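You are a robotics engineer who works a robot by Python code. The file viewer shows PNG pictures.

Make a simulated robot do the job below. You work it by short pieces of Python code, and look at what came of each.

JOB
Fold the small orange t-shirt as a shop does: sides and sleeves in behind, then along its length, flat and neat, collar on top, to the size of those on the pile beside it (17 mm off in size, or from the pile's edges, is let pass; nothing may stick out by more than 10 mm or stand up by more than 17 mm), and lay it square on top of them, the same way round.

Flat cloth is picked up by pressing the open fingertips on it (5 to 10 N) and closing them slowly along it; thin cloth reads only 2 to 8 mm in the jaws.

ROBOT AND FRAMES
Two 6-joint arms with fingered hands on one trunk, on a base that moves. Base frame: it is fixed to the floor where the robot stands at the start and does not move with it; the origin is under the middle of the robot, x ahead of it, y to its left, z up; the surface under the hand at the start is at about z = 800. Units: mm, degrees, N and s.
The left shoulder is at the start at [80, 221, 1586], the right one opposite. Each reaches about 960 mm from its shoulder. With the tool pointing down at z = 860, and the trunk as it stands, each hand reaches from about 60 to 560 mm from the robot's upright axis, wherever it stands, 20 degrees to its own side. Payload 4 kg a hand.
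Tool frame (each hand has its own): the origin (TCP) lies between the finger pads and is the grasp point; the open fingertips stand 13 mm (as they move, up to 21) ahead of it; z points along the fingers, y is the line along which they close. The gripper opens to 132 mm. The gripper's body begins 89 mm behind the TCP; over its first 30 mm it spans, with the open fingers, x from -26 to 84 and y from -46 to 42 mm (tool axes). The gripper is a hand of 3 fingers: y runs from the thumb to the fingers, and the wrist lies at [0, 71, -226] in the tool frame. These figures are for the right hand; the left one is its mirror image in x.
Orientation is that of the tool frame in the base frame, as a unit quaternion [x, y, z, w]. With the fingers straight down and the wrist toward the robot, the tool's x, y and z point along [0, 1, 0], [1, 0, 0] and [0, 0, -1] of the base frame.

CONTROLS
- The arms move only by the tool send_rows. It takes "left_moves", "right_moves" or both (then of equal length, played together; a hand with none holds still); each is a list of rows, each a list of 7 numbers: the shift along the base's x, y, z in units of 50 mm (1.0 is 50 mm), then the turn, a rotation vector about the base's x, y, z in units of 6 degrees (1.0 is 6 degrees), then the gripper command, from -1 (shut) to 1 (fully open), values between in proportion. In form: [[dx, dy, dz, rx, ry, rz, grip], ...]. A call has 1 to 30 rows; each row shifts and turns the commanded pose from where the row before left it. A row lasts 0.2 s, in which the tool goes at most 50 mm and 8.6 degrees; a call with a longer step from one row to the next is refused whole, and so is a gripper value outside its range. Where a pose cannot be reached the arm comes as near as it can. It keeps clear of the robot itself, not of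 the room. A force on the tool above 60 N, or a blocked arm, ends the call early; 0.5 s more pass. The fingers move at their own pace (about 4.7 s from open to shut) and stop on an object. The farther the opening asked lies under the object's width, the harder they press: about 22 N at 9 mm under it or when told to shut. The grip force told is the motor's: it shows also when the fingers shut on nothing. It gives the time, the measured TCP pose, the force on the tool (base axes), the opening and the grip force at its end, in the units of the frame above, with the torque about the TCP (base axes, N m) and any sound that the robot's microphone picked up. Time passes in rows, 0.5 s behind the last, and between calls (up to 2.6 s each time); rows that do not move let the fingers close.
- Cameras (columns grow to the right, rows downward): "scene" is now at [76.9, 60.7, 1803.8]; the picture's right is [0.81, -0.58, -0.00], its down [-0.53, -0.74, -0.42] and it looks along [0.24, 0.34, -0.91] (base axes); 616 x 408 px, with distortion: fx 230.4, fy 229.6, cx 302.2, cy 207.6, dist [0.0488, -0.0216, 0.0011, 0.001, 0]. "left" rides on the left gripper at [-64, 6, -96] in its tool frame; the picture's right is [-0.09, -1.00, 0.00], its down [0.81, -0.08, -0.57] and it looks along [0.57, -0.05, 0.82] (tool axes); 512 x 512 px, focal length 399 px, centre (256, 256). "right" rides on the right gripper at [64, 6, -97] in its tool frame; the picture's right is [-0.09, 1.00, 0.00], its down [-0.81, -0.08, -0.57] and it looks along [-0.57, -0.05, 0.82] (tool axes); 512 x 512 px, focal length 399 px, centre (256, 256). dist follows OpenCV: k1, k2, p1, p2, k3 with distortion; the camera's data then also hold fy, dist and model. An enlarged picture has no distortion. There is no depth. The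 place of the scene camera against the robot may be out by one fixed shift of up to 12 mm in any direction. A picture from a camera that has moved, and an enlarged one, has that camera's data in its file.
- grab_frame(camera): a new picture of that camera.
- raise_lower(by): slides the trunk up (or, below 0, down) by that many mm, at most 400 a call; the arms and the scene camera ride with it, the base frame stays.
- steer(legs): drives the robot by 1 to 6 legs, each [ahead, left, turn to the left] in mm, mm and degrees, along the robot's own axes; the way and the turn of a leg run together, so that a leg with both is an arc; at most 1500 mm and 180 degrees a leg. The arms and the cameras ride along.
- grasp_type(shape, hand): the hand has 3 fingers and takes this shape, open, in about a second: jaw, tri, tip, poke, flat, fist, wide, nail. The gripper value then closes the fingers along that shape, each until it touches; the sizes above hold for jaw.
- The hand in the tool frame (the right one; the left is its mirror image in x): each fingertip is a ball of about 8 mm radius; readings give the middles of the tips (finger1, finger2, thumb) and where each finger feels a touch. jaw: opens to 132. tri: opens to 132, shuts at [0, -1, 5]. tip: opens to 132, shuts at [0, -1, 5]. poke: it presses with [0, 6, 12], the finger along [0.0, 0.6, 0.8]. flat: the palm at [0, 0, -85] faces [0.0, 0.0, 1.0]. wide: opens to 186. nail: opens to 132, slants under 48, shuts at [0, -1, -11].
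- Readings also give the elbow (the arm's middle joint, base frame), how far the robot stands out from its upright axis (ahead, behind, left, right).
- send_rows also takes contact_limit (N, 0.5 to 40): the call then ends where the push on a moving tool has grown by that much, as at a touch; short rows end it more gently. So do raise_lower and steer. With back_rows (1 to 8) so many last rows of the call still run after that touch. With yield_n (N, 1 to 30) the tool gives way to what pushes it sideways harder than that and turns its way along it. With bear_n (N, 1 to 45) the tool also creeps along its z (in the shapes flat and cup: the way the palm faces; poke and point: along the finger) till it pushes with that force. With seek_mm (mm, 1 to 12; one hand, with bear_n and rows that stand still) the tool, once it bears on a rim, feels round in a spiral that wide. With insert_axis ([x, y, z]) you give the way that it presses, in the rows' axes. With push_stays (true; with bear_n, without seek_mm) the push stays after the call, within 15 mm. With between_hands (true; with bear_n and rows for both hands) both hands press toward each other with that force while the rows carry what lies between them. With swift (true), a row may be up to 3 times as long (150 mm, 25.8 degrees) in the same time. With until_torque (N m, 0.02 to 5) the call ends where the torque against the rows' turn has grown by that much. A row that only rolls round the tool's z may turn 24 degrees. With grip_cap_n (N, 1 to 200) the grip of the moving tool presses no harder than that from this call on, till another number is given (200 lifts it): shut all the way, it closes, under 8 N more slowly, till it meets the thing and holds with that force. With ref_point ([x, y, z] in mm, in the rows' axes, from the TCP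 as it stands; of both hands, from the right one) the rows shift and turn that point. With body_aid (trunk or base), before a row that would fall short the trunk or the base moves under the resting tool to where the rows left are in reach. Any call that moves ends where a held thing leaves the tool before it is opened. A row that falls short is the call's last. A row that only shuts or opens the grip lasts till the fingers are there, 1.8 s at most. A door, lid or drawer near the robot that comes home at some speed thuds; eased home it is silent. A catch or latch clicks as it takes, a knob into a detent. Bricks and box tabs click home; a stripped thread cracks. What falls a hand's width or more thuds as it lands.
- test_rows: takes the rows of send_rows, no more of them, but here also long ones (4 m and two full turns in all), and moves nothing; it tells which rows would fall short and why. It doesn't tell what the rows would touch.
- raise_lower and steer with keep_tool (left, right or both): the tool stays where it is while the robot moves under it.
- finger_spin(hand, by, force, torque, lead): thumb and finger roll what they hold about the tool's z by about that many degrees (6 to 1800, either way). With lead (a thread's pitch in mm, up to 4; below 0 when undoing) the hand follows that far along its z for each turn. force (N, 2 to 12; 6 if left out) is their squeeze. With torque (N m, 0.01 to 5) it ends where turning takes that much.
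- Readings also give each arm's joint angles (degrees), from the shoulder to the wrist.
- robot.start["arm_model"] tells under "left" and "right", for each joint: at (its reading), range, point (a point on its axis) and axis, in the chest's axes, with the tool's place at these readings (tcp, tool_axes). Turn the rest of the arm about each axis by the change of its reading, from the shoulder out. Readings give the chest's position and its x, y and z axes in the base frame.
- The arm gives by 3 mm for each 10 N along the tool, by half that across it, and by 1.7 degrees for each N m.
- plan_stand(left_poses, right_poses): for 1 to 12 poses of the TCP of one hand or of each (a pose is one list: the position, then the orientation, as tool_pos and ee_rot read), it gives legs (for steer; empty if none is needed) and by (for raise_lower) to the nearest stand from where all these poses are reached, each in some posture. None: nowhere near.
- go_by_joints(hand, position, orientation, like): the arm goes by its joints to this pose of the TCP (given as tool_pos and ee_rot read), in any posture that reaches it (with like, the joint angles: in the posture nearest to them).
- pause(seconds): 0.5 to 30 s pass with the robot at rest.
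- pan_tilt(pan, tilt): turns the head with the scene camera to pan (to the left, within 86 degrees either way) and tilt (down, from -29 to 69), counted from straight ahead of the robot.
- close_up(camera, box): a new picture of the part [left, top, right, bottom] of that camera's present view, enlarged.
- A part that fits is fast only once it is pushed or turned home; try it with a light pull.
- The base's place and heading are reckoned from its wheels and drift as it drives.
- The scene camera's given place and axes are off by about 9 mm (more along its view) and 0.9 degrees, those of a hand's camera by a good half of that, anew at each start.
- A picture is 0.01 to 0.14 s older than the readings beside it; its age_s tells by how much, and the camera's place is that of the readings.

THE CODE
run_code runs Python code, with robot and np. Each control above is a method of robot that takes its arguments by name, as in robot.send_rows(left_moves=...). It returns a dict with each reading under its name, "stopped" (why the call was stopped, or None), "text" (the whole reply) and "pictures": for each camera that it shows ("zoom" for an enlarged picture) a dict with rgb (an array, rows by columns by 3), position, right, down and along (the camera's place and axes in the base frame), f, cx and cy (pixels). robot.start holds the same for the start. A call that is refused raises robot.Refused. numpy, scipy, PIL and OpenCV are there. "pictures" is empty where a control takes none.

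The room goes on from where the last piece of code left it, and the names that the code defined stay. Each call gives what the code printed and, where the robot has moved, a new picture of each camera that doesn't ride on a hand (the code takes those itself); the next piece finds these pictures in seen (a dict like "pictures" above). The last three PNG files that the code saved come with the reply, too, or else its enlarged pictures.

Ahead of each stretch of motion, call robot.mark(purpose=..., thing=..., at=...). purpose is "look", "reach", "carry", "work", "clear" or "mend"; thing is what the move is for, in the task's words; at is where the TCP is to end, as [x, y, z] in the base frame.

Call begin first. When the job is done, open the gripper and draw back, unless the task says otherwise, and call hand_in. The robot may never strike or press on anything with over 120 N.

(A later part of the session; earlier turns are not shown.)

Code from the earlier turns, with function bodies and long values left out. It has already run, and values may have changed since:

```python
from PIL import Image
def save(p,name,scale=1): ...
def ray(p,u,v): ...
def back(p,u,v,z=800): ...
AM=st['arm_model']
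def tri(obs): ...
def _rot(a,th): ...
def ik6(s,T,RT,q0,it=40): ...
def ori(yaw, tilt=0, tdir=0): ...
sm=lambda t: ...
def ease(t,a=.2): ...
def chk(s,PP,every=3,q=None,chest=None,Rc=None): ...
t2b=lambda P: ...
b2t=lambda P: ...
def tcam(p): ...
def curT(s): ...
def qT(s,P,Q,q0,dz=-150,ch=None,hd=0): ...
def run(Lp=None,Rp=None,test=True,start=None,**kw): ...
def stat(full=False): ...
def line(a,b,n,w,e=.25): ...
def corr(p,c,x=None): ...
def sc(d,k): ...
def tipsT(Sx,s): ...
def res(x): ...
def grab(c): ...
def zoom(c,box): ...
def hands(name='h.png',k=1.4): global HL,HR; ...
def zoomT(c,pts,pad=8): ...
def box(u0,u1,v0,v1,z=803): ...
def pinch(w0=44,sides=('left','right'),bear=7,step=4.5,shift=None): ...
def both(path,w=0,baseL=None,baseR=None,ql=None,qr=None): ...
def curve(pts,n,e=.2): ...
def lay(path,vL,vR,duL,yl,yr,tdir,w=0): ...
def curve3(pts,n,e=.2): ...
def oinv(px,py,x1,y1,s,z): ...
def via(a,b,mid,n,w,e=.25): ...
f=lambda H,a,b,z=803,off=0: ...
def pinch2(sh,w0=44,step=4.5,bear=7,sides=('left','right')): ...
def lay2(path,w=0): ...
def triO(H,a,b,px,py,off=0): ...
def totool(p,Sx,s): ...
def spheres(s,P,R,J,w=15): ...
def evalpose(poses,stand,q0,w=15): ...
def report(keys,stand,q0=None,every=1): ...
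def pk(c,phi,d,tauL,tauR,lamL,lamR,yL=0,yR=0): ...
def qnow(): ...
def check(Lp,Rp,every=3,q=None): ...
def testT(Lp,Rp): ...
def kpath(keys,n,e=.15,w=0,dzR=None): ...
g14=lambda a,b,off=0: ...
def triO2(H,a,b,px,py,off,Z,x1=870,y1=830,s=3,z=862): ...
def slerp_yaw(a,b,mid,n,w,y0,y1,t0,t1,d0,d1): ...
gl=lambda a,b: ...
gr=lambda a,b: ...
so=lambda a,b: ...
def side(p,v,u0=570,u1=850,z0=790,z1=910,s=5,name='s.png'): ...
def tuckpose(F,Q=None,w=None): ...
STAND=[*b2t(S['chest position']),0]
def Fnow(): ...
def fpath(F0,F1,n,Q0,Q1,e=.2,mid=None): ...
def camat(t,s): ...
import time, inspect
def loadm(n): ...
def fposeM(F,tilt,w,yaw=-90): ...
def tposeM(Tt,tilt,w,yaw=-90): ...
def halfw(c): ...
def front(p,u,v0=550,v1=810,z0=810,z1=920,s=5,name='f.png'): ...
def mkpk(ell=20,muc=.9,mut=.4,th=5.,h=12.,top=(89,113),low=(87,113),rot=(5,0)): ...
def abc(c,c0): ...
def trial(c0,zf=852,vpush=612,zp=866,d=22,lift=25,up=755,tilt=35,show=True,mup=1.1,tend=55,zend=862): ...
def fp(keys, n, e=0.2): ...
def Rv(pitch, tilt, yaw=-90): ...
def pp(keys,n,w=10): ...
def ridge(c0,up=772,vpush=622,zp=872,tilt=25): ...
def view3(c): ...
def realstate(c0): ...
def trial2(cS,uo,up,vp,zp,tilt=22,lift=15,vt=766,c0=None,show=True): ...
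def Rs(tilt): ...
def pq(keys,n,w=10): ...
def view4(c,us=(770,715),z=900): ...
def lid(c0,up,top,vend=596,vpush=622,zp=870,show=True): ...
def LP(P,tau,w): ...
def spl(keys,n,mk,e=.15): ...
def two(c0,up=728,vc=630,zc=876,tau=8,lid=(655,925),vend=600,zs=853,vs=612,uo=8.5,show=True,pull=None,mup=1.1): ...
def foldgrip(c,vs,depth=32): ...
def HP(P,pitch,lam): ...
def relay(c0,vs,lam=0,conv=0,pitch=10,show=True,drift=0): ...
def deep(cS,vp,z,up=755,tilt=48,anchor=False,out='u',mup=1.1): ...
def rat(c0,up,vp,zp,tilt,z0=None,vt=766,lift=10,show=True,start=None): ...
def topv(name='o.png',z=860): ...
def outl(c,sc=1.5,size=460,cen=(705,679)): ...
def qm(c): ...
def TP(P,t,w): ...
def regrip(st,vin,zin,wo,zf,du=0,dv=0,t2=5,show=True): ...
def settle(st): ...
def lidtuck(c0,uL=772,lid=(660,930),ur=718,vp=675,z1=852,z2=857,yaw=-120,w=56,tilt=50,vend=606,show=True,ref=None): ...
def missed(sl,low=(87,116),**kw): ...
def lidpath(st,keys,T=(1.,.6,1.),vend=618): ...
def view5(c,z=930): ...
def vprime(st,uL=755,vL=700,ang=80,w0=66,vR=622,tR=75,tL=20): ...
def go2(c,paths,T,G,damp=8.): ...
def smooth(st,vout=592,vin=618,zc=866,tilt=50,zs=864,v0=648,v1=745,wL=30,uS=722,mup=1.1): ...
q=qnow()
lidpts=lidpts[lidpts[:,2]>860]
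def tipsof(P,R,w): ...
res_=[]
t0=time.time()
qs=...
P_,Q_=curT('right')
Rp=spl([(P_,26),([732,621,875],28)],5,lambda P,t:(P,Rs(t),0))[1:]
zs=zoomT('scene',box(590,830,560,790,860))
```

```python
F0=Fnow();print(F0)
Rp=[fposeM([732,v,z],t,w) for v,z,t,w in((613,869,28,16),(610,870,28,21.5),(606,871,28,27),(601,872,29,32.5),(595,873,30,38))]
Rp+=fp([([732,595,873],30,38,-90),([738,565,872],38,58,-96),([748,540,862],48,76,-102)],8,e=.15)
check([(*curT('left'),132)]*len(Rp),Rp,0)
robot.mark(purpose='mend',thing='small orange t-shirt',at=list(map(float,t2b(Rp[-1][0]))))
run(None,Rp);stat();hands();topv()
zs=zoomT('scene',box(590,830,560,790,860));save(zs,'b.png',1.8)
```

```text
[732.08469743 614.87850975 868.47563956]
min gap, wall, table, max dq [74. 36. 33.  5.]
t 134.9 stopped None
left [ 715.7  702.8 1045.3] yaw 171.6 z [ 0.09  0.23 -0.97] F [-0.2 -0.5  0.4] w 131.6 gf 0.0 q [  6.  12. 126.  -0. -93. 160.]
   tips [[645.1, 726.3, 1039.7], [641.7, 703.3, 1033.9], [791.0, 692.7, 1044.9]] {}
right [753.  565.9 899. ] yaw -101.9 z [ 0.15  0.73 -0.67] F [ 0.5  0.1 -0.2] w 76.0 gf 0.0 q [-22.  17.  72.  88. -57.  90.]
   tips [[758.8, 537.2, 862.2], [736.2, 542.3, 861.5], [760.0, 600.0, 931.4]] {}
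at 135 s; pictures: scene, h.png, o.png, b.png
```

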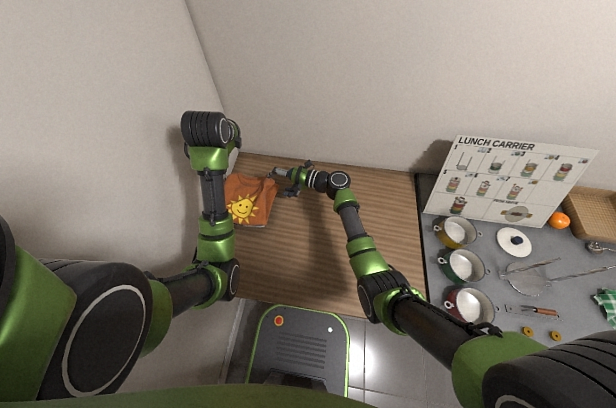

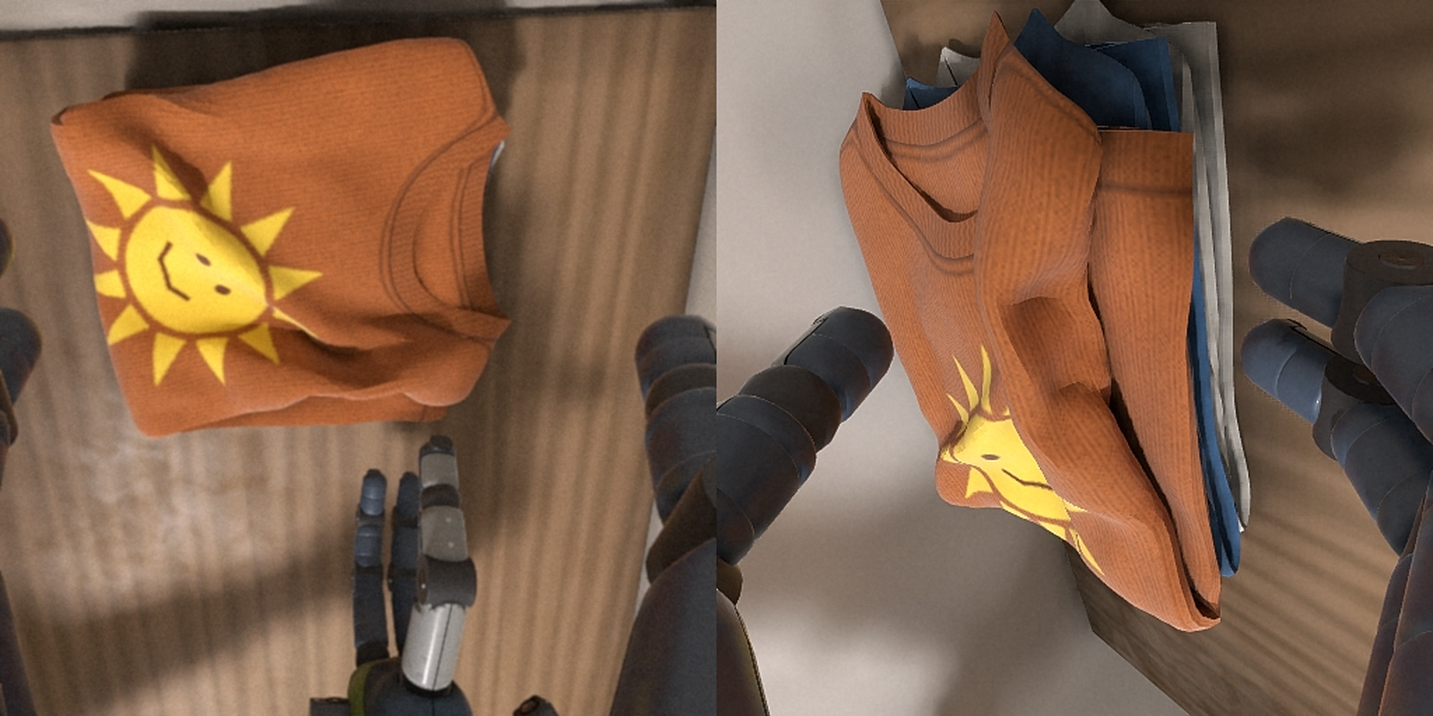

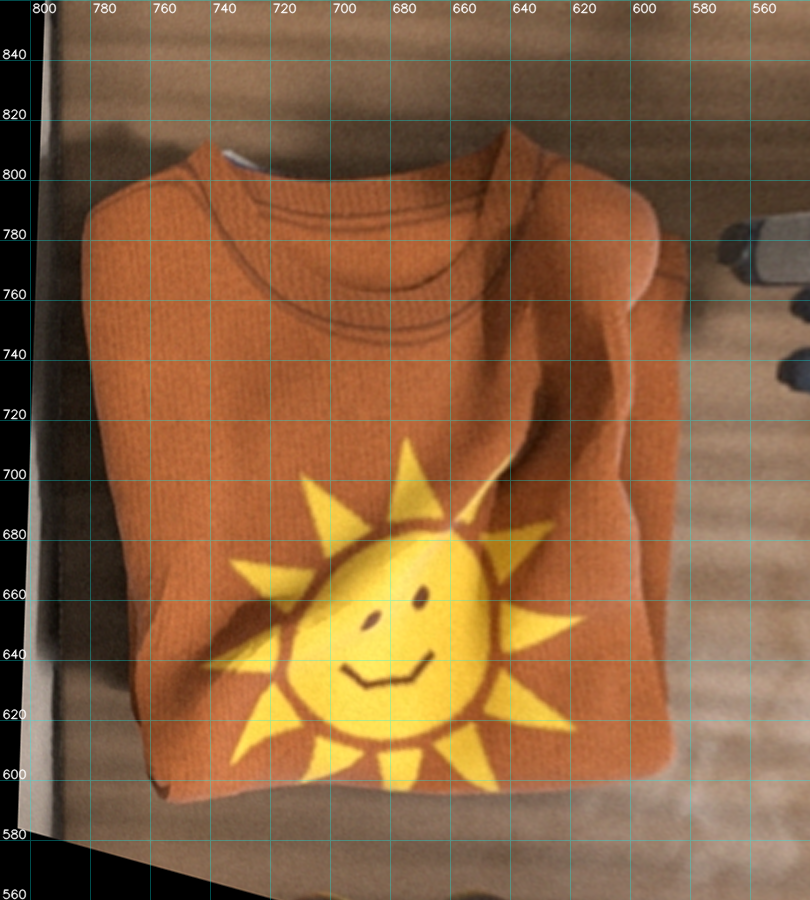

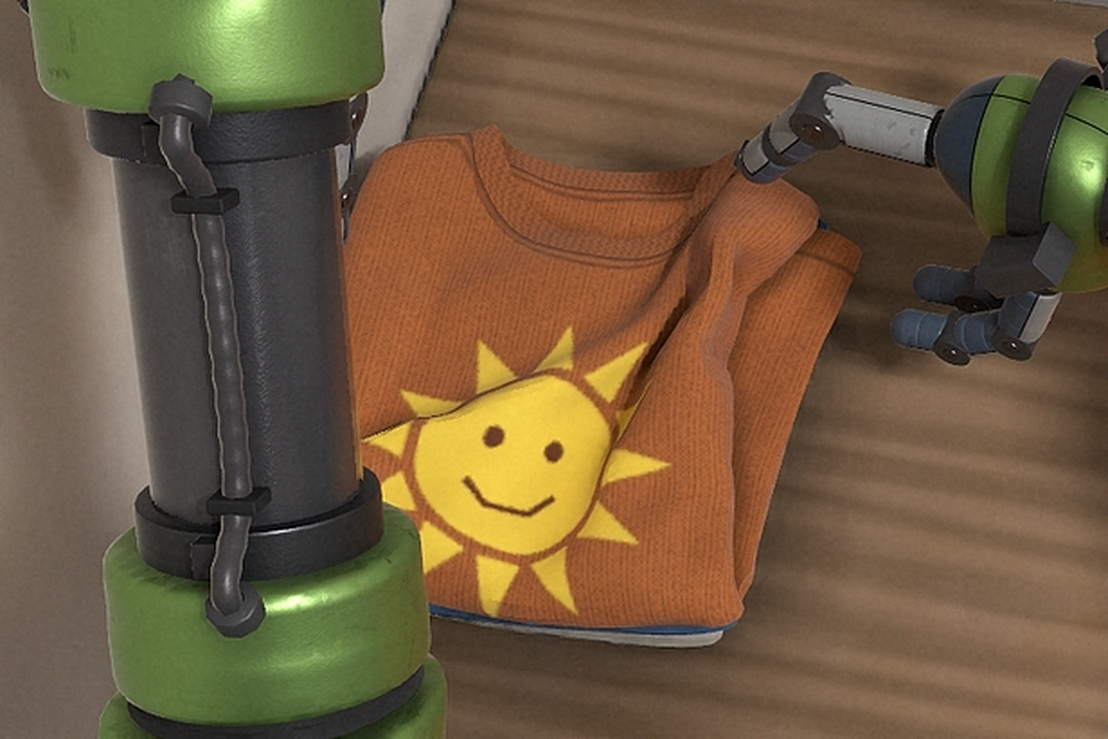

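```python
ZL=zoomT('left',box(670,825,565,680,870));ZR=zoom('right',[120,10,400,290])
im=np.hstack([ZL['rgb'],ZR['rgb']]).astype(np.uint8);Image.fromarray(im).resize((1536,768),Image.LANCZOS).save('a.png')
print(HL['position'],HR['position'])
```

```text
[ 711.68865413  740.73908849 1153.5132079 ] [799.31793527 477.39219616 958.33743758]
at 135 s; pictures: a.png
```

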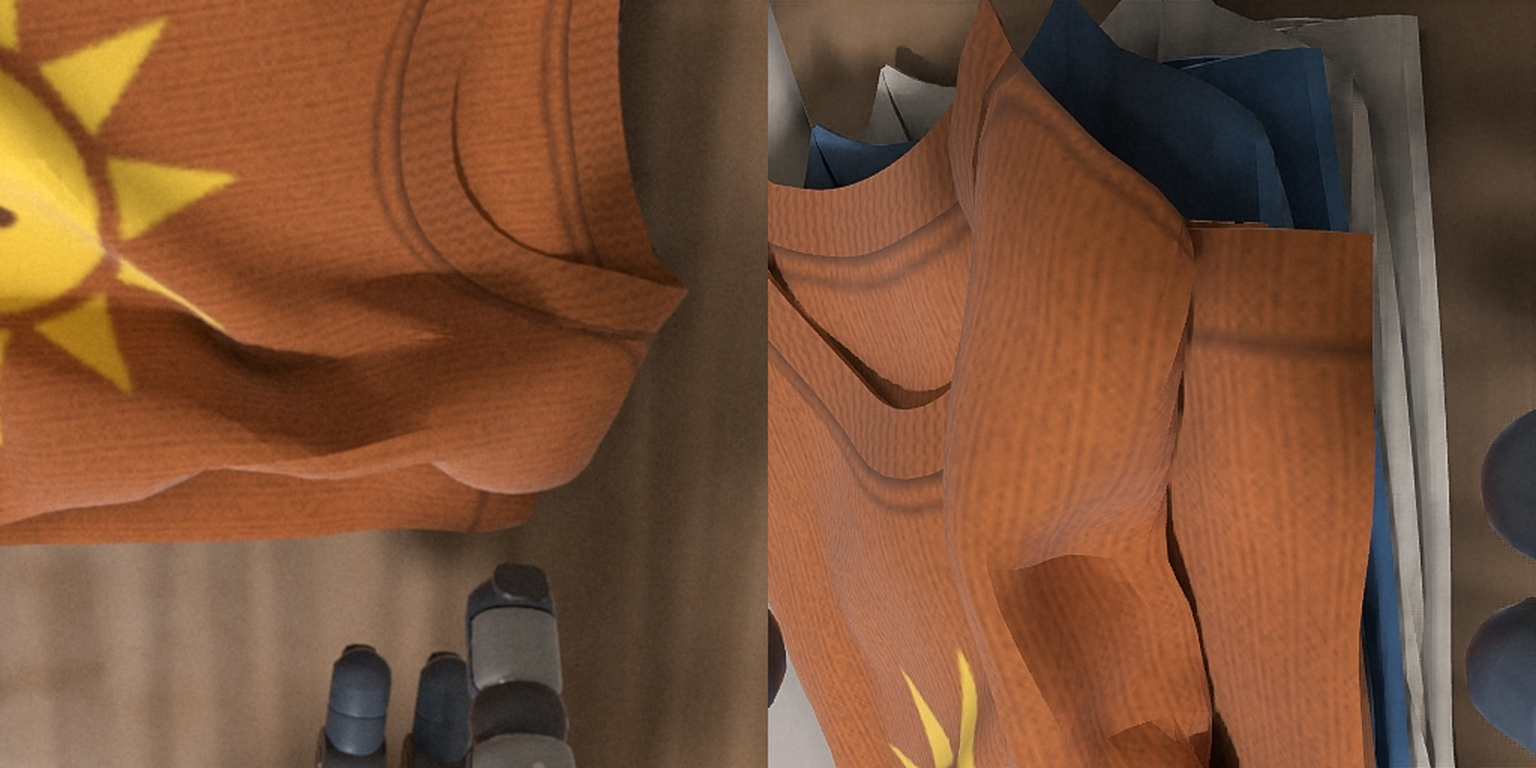

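```python
def T2(a,b,k=1.5,A=None,B=None):
    X,e=tri([(A or ZL,a[0]/k,a[1]/k),(B or ZR,(b[0]-512*k)/k,b[1]/k)]);return X.round(1),e[0]
print('hem corner',T2((534,520),(1371,234)));print('hem line at edge',T2((470,529),(1370,352)));print('collar tip',T2((687,290),(990,-3)))
print('shoulder corner',T2((585,470),(1190,235)));print('ray tip',T2((226,331),(961,650)));print('top ray',T2((235,178),(902,668)))
def curveX(ptsL,ptsR,k=1.5):
    # meet two traced curves
    L_=np.array(ptsL,float);R_=np.array(ptsR,float);t=np.linspace(0,len(R_)-1,150);Rr_=np.c_[np.interp(t,range(len(R_)),R_[:,0]),np.interp(t,range(len(R_)),R_[:,1])]
    for a in L_:
        o=[T2(a,b) for b in Rr_];j=np.argmin([x[1] for x in o]);print('  ',o[j])
print('crest');curveX([(270,350),(340,357),(420,337),(520,340),(600,335)],[(1005,75),(975,200),(955,350),(944,470),(950,560),(975,640),(1010,740)])
print('lower edge');curveX([(100,543),(250,541),(400,532)],[(1371,234),(1372,450),(1364,620),(1360,700),(1368,768)])
print('top edge');curveX([(210,470),(320,477),(430,463),(520,493)],[(1195,250),(1185,340),(1170,480),(1168,550),(1195,620),(1212,730)])
```

```text
hem corner (array([784.3, 572.7, 843.1]), np.float64(1.9))
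hem line at edge (array([768.5, 573.2, 845.2]), np.float64(0.1))
collar tip (array([823.7, 635. , 845.6]), np.float64(0.1))
shoulder corner (array([791.5, 592.3, 856.1]), np.float64(4.5))
ray tip (array([717.2, 648.2, 878.9]), np.float64(8.4))
top ray (array([714.8, 678.7, 878.9]), np.float64(1.0))
crest
   (array([718.7, 640.1, 879.6]), np.float64(0.1))
   (array([733.7, 637.7, 880.9]), np.float64(0.0))
   (array([752. , 639.7, 877.7]), np.float64(0.0))
   (array([776.1, 634.5, 870.4]), np.float64(0.0))
   (array([797.5, 630.6, 861. ]), np.float64(0.0))
lower edge
   (array([684.1, 585.8, 844.4]), np.float64(13.1))
   (array([711. , 579.1, 852.4]), np.float64(0.1))
   (array([750. , 575.1, 847. ]), np.float64(0.0))
top edge
   (array([706. , 605.4, 860.1]), np.float64(3.7))
   (array([729.1, 600.4, 862.7]), np.float64(0.1))
   (array([756.1, 600.5, 860.3]), np.float64(0.1))
   (array([778.6, 589.9, 859.6]), np.float64(0.0))
at 135 s; pictures: none, as the robot has not moved
```

```python
def clus(F,tilt=52,yaw=-100,w=0):
    R=ori(yaw,tilt,yaw+180);return (np.array(F,float)-R@[0,max(w,0)/2+8,5],R,w)
q=qnow()
for Lq_,Rq_ in((LP([757,628,868],-3,60),clus([750,545,852])),(LP([757,643,868],-3,10),clus([750,545,852])),(LP([748,660,925],-8,10),clus([750,575,851])),(LP([748,660,925],-8,10),clus([750,626,856])),(LP([748,665,935],-4,10),clus([750,626,856],56)),(LP([757,635,868],-25,10),clus([750,520,860]))):
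    qs,es,dm,ij,wl,wi,tb=evalpose([Lq_[:2],Rq_[:2]],STAND,[np.array([6,20,100,0,-60,78.]),q[1]],max(10,Lq_[2]));print(qs[0].round(),qs[1].round(),np.round(es),round(dm),ij,round(wl),round(tb))
N=18;a=curT('left');b=LP([757,628,900],-3,60)
Lp=via(a,b[:2],[[735,680,1000],[753,640,940]],N,60);ws=np.maximum(60,132-5.5*np.arange(1,N+1));Lp=[(P,R,w) for (P,R,_),w in zip(Lp,ws)]
F0=Fnow();Rp=[clus(F0+(np.array([750,535,856])-F0)*k,48+4*k,-102+2*k,w) for k,w in zip([min(1,float(ease(i/N,.2))) for i in range(1,N+1)],np.maximum(0,76-5.5*np.arange(1,N+1)))]
check(Lp,Rp,3)
robot.mark(purpose='mend',thing='small orange t-shirt',at=list(map(float,t2b(Lp[-1][0]))))
run(Lp,Rp);stat();hands()
```

```text
[   8.   21.   83.   38. -105.   92.] [-18.  18.  60.  98. -63.  76.] [0. 0.] -15 (np.int64(10), np.int64(9)) 53 18
[   9.   21.   82.   38. -106.   91.] [-18.  18.  60.  98. -63.  76.] [0. 0.] 37 (np.int64(10), np.int64(2)) 38 38
[   9.   22.   92.   35. -115.   95.] [-22.  21.  57. 100. -60.  74.] [0. 0.] 36 (np.int64(10), np.int64(10)) 41 37
[   9.   22.   92.   35. -115.   95.] [-27.  25.  51. 102. -55.  72.] [0. 0.] 2 (np.int64(9), np.int64(10)) 41 42
[  12.   22.   92.   40. -115.   96.] [-26.  25.  48. 109. -58.  66.] [5. 0.] 17 (np.int64(2), np.int64(10)) 20 40
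[  -2.   20.   85.   16. -104.   95.] [-15.  17.  64.  96. -65.  79.] [0. 0.] 24 (np.int64(13), np.int64(10)) 123 46
0 [ 716.  702. 1044.] [753. 564. 897.] [  7  12 125   1 -93 160] [-21  17  71  89 -57  89] [0. 0.] gap 99 (2, 10) wall 37 tb 33
3 [ 724.  694. 1026.] [752. 558. 891.] [  8  12 122   9 -92 152] [-21  17  69  90 -58  87] [0. 0.] gap 90 (2, 10) wall 44 tb 31
6 [737. 677. 995.] [751. 551. 883.] [  9  13 115  21 -94 138] [-20  17  68  92 -59  85] [0. 0.] gap 66 (2, 10) wall 55 tb 30
9 [747. 655. 965.] [750. 545. 876.] [  9  15 107  30 -98 124] [-19  17  66  94 -61  82] [0. 0.] gap 43 (9, 10) wall 52 tb 28
12 [754. 637. 934.] [750. 539. 868.] [   8   18   98   37 -104  110] [-18  17  64  96 -62  80] [0. 0.] gap 23 (10, 10) wall 52 tb 26
15 [757. 629. 906.] [750. 536. 866.] [   8   21   89   39 -108   98] [-17  18  62  97 -63  78] [0. 0.] gap 3 (10, 10) wall 53 tb 23
min gap, wall, table, max dq [ 1. 37. 22.  5.]
t 139.0 stopped None
left [756.4 627.6 899.9] yaw 89.7 z [-0.    0.05 -1.  ] F [-0.2 -0.5  0.1] w 60.2 gf 0.1 q [   8.   21.   88.   39. -110.   96.]
   tips [[767.9, 665.7, 897.0], [744.6, 666.1, 896.8], [756.2, 589.1, 894.1]] {}
right [750.8 536.6 865. ] yaw -100.2 z [ 0.14  0.78 -0.61] F [ 0.8  0.1 -0.7] w 0.0 gf 3.0 q [-17.  17.  64.  97. -63.  78.]
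   tips [[763.0, 534.5, 858.1], [739.1, 538.5, 857.8], [751.8, 541.1, 865.5]] {}
at 139 s; pictures: scene, h.png
```

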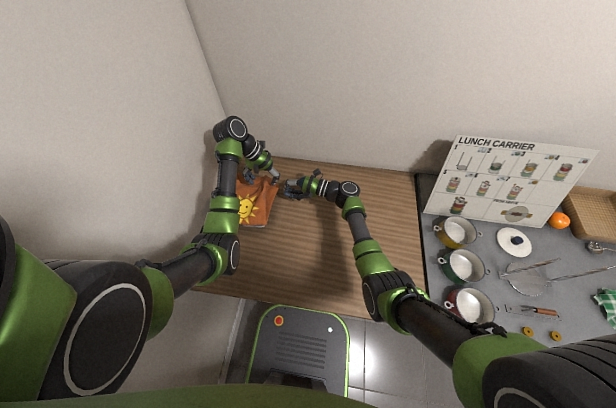

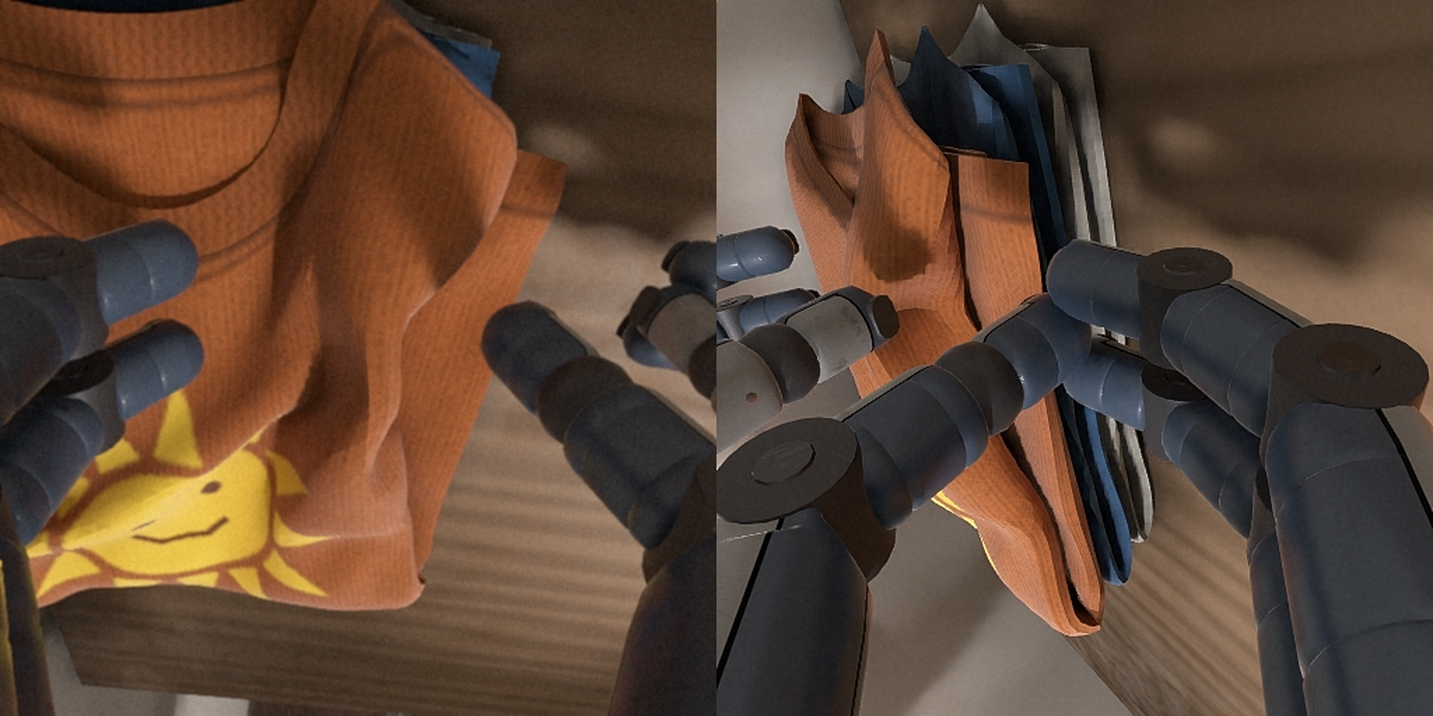

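```python
def LP2(P,tau,pit,w): return (np.array(P,float),_rot(np.array([0,-1.,0]),np.radians(pit))@ori(90,tau,-90),w)
print(LP2([0,0,0],-5,8,0)[1][:,2],AM['left'].keys() if isinstance(AM['left'],dict) else '')
P_,_q=curT('left')
Lp=spl([(P_,-3,0,60),([756,628,868.5],-5,3,60)],6,LP2)[1:]
ws=np.arange(55.5,11,-4.5);vs=np.linspace(629.5,640,len(ws))
Lp+=[LP2([756,v,868.5+1.5*k],-5+3*k,3,w) for v,w,k in zip(vs,ws,np.linspace(0,1,len(ws)))]
Lp+=[(Lp[-1][0],Lp[-1][1],0)]*4
print(len(Lp));run(Lp,None);stat();hands()
```

```text
[ 0.13864351  0.08715574 -0.9864998 ] dict_keys(['at', 'range', 'point', 'axis', 'slides', 'tcp', 'tool_axes'])
20
t 143.5 stopped None
left [756.4 640.4 869.9] yaw 90.4 z [ 0.05  0.04 -1.  ] F [-0.6 -0.5 -0.3] w 11.0 gf 22.0 q [  10.   18.   87.   39. -105.   90.]
   tips [[768.5, 651.2, 867.0], [744.3, 649.2, 867.5], [757.0, 631.3, 869.0]] {}
right [751.  536.6 865.1] yaw -100.2 z [ 0.14  0.78 -0.61] F [ 0.7  0.3 -0.9] w 0.0 gf 2.7 q [-17.  17.  64.  97. -63.  78.]
   tips [[763.1, 534.5, 858.2], [739.6, 539.3, 858.5], [751.9, 541.1, 865.6]] {}
at 144 s; pictures: scene, h.png
```

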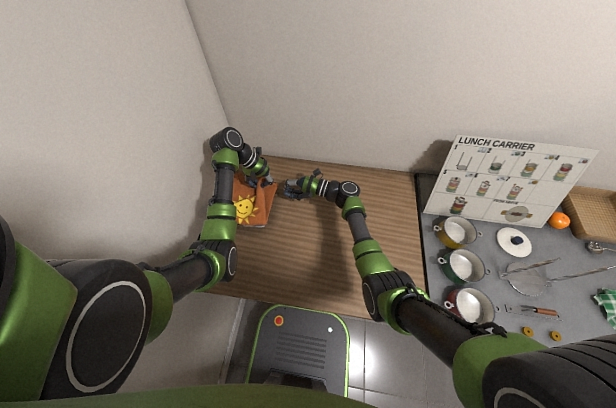

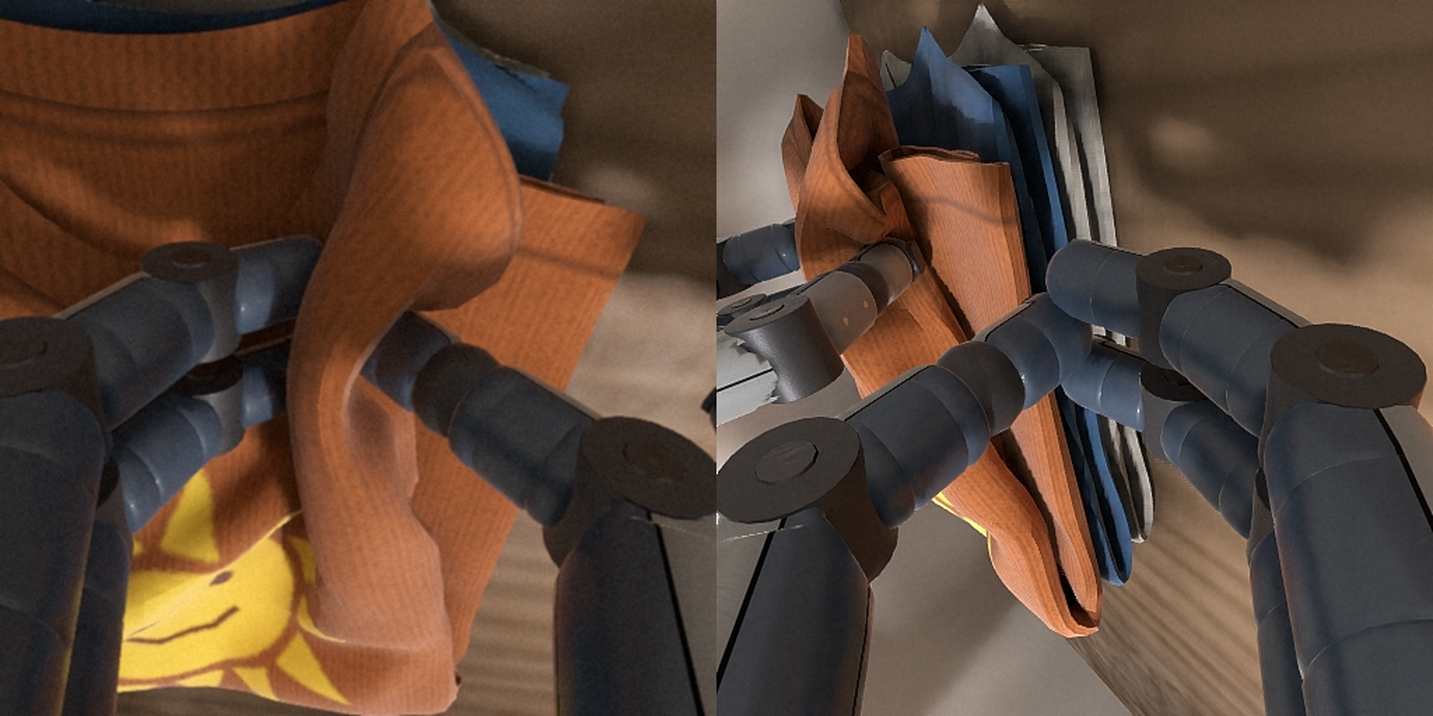

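```python
P_,_q=curT('left')
Lp=spl([(P_,-2,3,0),([753,646,890],-3,6,0),([747,657,915],-5,10,0)],8,LP2)[1:]
check(Lp,[(*curT('right'),0)]*len(Lp),0)
robot.mark(purpose='mend',thing='small orange t-shirt',at=list(map(float,t2b(Lp[-1][0]))))
run(Lp,None);stat();hands()
zs=zoomT('scene',box(590,830,560,790,880));save(zs,'b.png',1.8)
```

```text
min gap, wall, table, max dq [40. 32. 40.  2.]
t 146.0 stopped None
left [747.2 657.2 915.5] yaw 90.8 z [ 0.17  0.08 -0.98] F [-0.2 -0.6 -0.8] w 11.0 gf 22.0 q [  11.   15.  100.   39. -108.   90.]
   tips [[759.4, 668.0, 914.5], [735.4, 666.0, 912.0], [747.8, 648.1, 914.2]] {}
right [750.8 536.6 865.1] yaw -100.2 z [ 0.14  0.78 -0.61] F [ 0.9 -0.2 -0.9] w 0.0 gf 2.6 q [-17.  17.  64.  97. -63.  78.]
   tips [[763.0, 534.5, 858.2], [739.4, 539.2, 858.5], [751.8, 541.1, 865.6]] {}
at 147 s; pictures: scene, h.png, b.png
```

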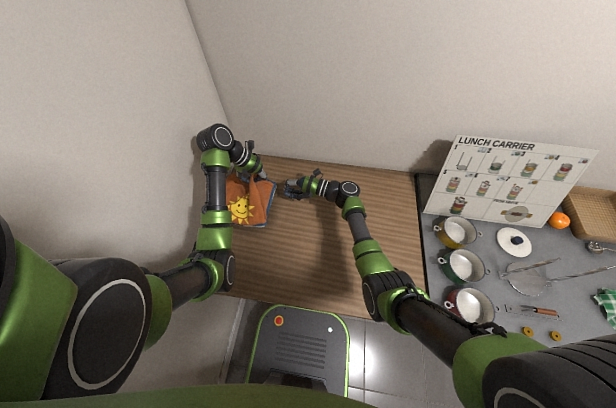

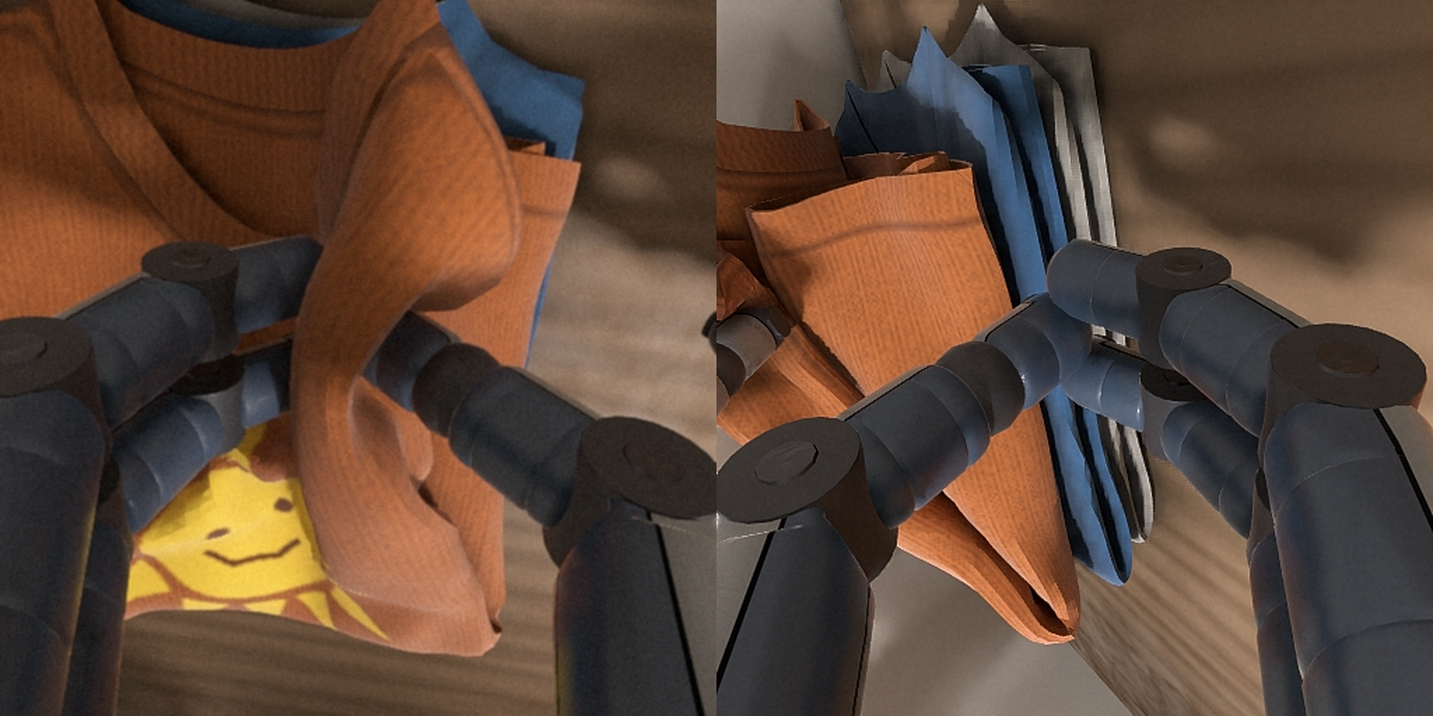

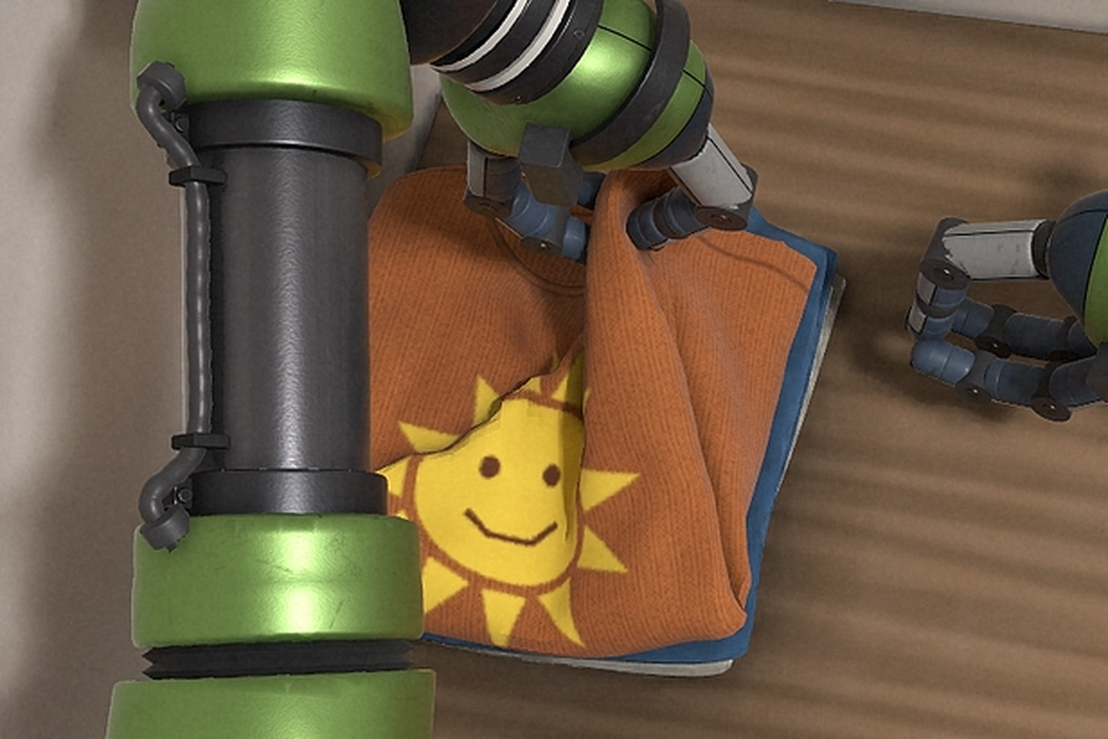

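```python
ZR=zoom('right',[0,80,250,330]);ZL=zoom('left',[230,60,450,280])
Image.fromarray(np.hstack([ZR['rgb'],ZL['rgb']]).astype(np.uint8)).resize((1536,768),Image.LANCZOS).save('a.png')
zs=zoomT('scene',box(690,800,595,690,890));save(zs,'b.png',1.8)
print('hem corner',T2((579,162),(972,168),1.4,HL,HR))
```

```text
hem corner (array([782.6, 596.8, 847. ]), np.float64(0.3))
at 151 s; pictures: a.png, b.png
```

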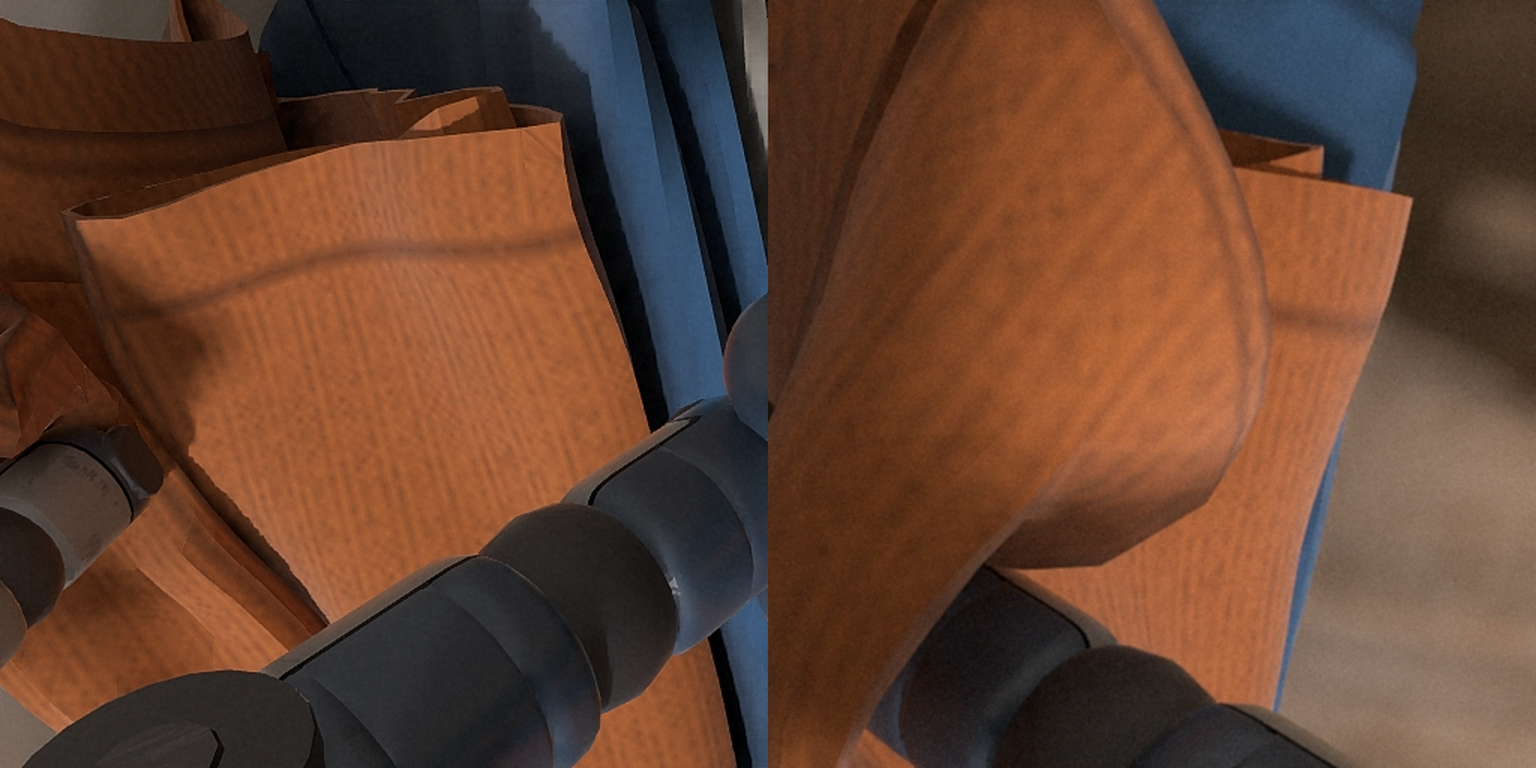

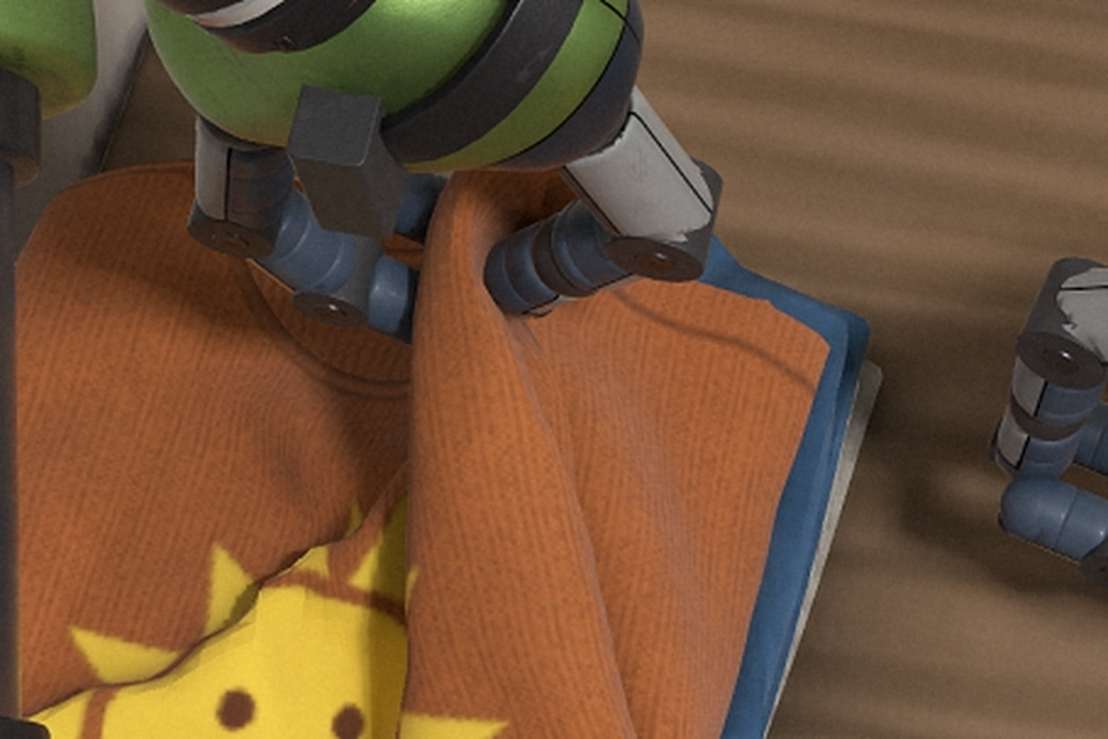

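```python
def onU(p,a,b,u):
    d=ray(p,a,b);o=np.asarray(p['position']);return (o+d*(u-o[0])/d[0]).round(1)
def onV(p,a,b,v):
    d=ray(p,a,b);o=np.asarray(p['position']);return (o+d*(v-o[1])/d[1]).round(1)
print(ZR['position'])
for nm,(a,b) in dict(corner=(78,217),hemline=(120,318),mid=(190,455),low=(325,618),fold=(563,122),hem2=(350,142)).items():
    print(nm,[onV(ZR,a/1.5,b/1.5,v).tolist() for v in(600,620,640,660,680)])
for nm,(a,b) in dict(hemline=(615,290),hem1=(735,297),hem2=(775,303),fold=(829,347),seam1=(515,320),seam2=(620,680)).items():
    print('scene',nm,[back(zs,a/1.8,b/1.8,z).round().tolist() for z in(847,865,880,895)])
```

```text
[798.31738745 444.91131057 918.87175964]
corner [[787.1, 600.0, 903.6], [785.7, 620.0, 901.6], [784.2, 640.0, 899.6], [782.8, 660.0, 897.7], [781.3, 680.0, 895.7]]
hemline [[775.9, 600.0, 904.0], [773.0, 620.0, 902.1], [770.1, 640.0, 900.2], [767.2, 660.0, 898.3], [764.3, 680.0, 896.4]]
mid [[758.8, 600.0, 903.4], [753.7, 620.0, 901.4], [748.6, 640.0, 899.4], [743.4, 660.0, 897.4], [738.3, 680.0, 895.4]]
low [[732.7, 600.0, 896.9], [724.3, 620.0, 894.0], [715.8, 640.0, 891.2], [707.3, 660.0, 888.3], [698.9, 680.0, 885.5]]
fold [[782.4, 600.0, 845.0], [780.4, 620.0, 835.5], [778.3, 640.0, 826.0], [776.3, 660.0, 816.5], [774.2, 680.0, 806.9]]
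hem2 [[787.0, 600.0, 872.7], [785.6, 620.0, 866.8], [784.1, 640.0, 860.9], [782.7, 660.0, 854.9], [781.2, 680.0, 849.0]]
scene hemline [[793.0, 649.0, 847.0], [781.0, 643.0, 865.0], [771.0, 638.0, 880.0], [761.0, 634.0, 895.0]]
scene hem1 [[795.0, 620.0, 847.0], [783.0, 615.0, 865.0], [773.0, 611.0, 880.0], [764.0, 607.0, 895.0]]
scene hem2 [[795.0, 611.0, 847.0], [783.0, 606.0, 865.0], [773.0, 602.0, 880.0], [763.0, 598.0, 895.0]]
scene fold [[785.0, 596.0, 847.0], [773.0, 591.0, 865.0], [764.0, 588.0, 880.0], [754.0, 584.0, 895.0]]
scene seam1 [[781.0, 670.0, 847.0], [769.0, 664.0, 865.0], [760.0, 658.0, 880.0], [750.0, 653.0, 895.0]]
scene seam2 [[691.0, 623.0, 847.0], [681.0, 618.0, 865.0], [674.0, 614.0, 880.0], [666.0, 610.0, 895.0]]
at 151 s; pictures: none, as the robot has not moved
```

```python
def check2(Lp,Rp):
    q=qnow();w_=[1e9,1e9,1e9]
    ch=np.array(STAND[:3],float)
    for a,b in zip(Lp,Rp):
        sp_=[];qs=[];es=[]
        for s,(P,R,w),qq in zip(('left','right'),(a,b),q):
            qq,e,J=ik6(s,P-ch,R,qq,60);qs.append(qq);es.append(e);sp_.append(spheres(s,P,R,J+ch,max(w,8)))
        q=qs;D=np.linalg.norm(sp_[0][0][:,None]-sp_[1][0][None],axis=2)-sp_[0][1][:,None]-sp_[1][1][None]
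        w_=[min(w_[0],D.min()),min(w_[1],(802-sp_[0][0][:,1]-sp_[0][1]).min()),min(w_[2],min((c[3:,2]-r[3:]).min() for c,r in sp_)-800)]
        if max(es)>1: print('ik',es)
    print('gap, wall, table',np.round(w_),q[0].round(),q[1].round());return w_
N=14;P_,_q=curT('left');F0=Fnow()
Lp=spl([(P_,-5,10,0),([745,670,916],-8,14,0)],7,LP2)[1:];Lp+=[Lp[-1]]*(N-7)
Rp=spl([(F0-[0,0,2],52),([752,590,868],52),([752,620,866],53),([752,634,856],54)],N,lambda F,t:clus(F,t))[1:]
check2(Lp,Rp)
robot.mark(purpose='mend',thing='small orange t-shirt',at=list(map(float,t2b(Rp[-1][0]))))
run(Lp,Rp);stat();hands()
zs=zoomT('scene',box(590,830,560,790,880));save(zs,'b.png',1.8)
```

```text
gap, wall, table [-0. 31. 42.] [  12.   13.  102.   36. -105.   87.] [-27.  26.  47. 106. -56.  67.]
t 154.6 stopped None
left [744.7 670.  916.1] yaw 91.6 z [ 0.24  0.14 -0.96] F [-0.8 -0.6 -0.3] w 11.0 gf 22.3 q [  12.   12.  103.   36. -106.   87.]
   tips [[756.9, 680.9, 916.5], [733.1, 679.0, 912.3], [745.6, 662.6, 913.9]] {}
right [752.3 634.9 865.7] yaw -99.8 z [ 0.14  0.79 -0.59] F [ 0.8 -1.   0. ] w 0.0 gf 21.3 q [-27.  25.  50. 105. -56.  69.]
   tips [[764.9, 634.1, 861.1], [740.9, 638.9, 860.4], [752.8, 634.4, 865.9]] {}
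at 156 s; pictures: scene, h.png, b.png
```

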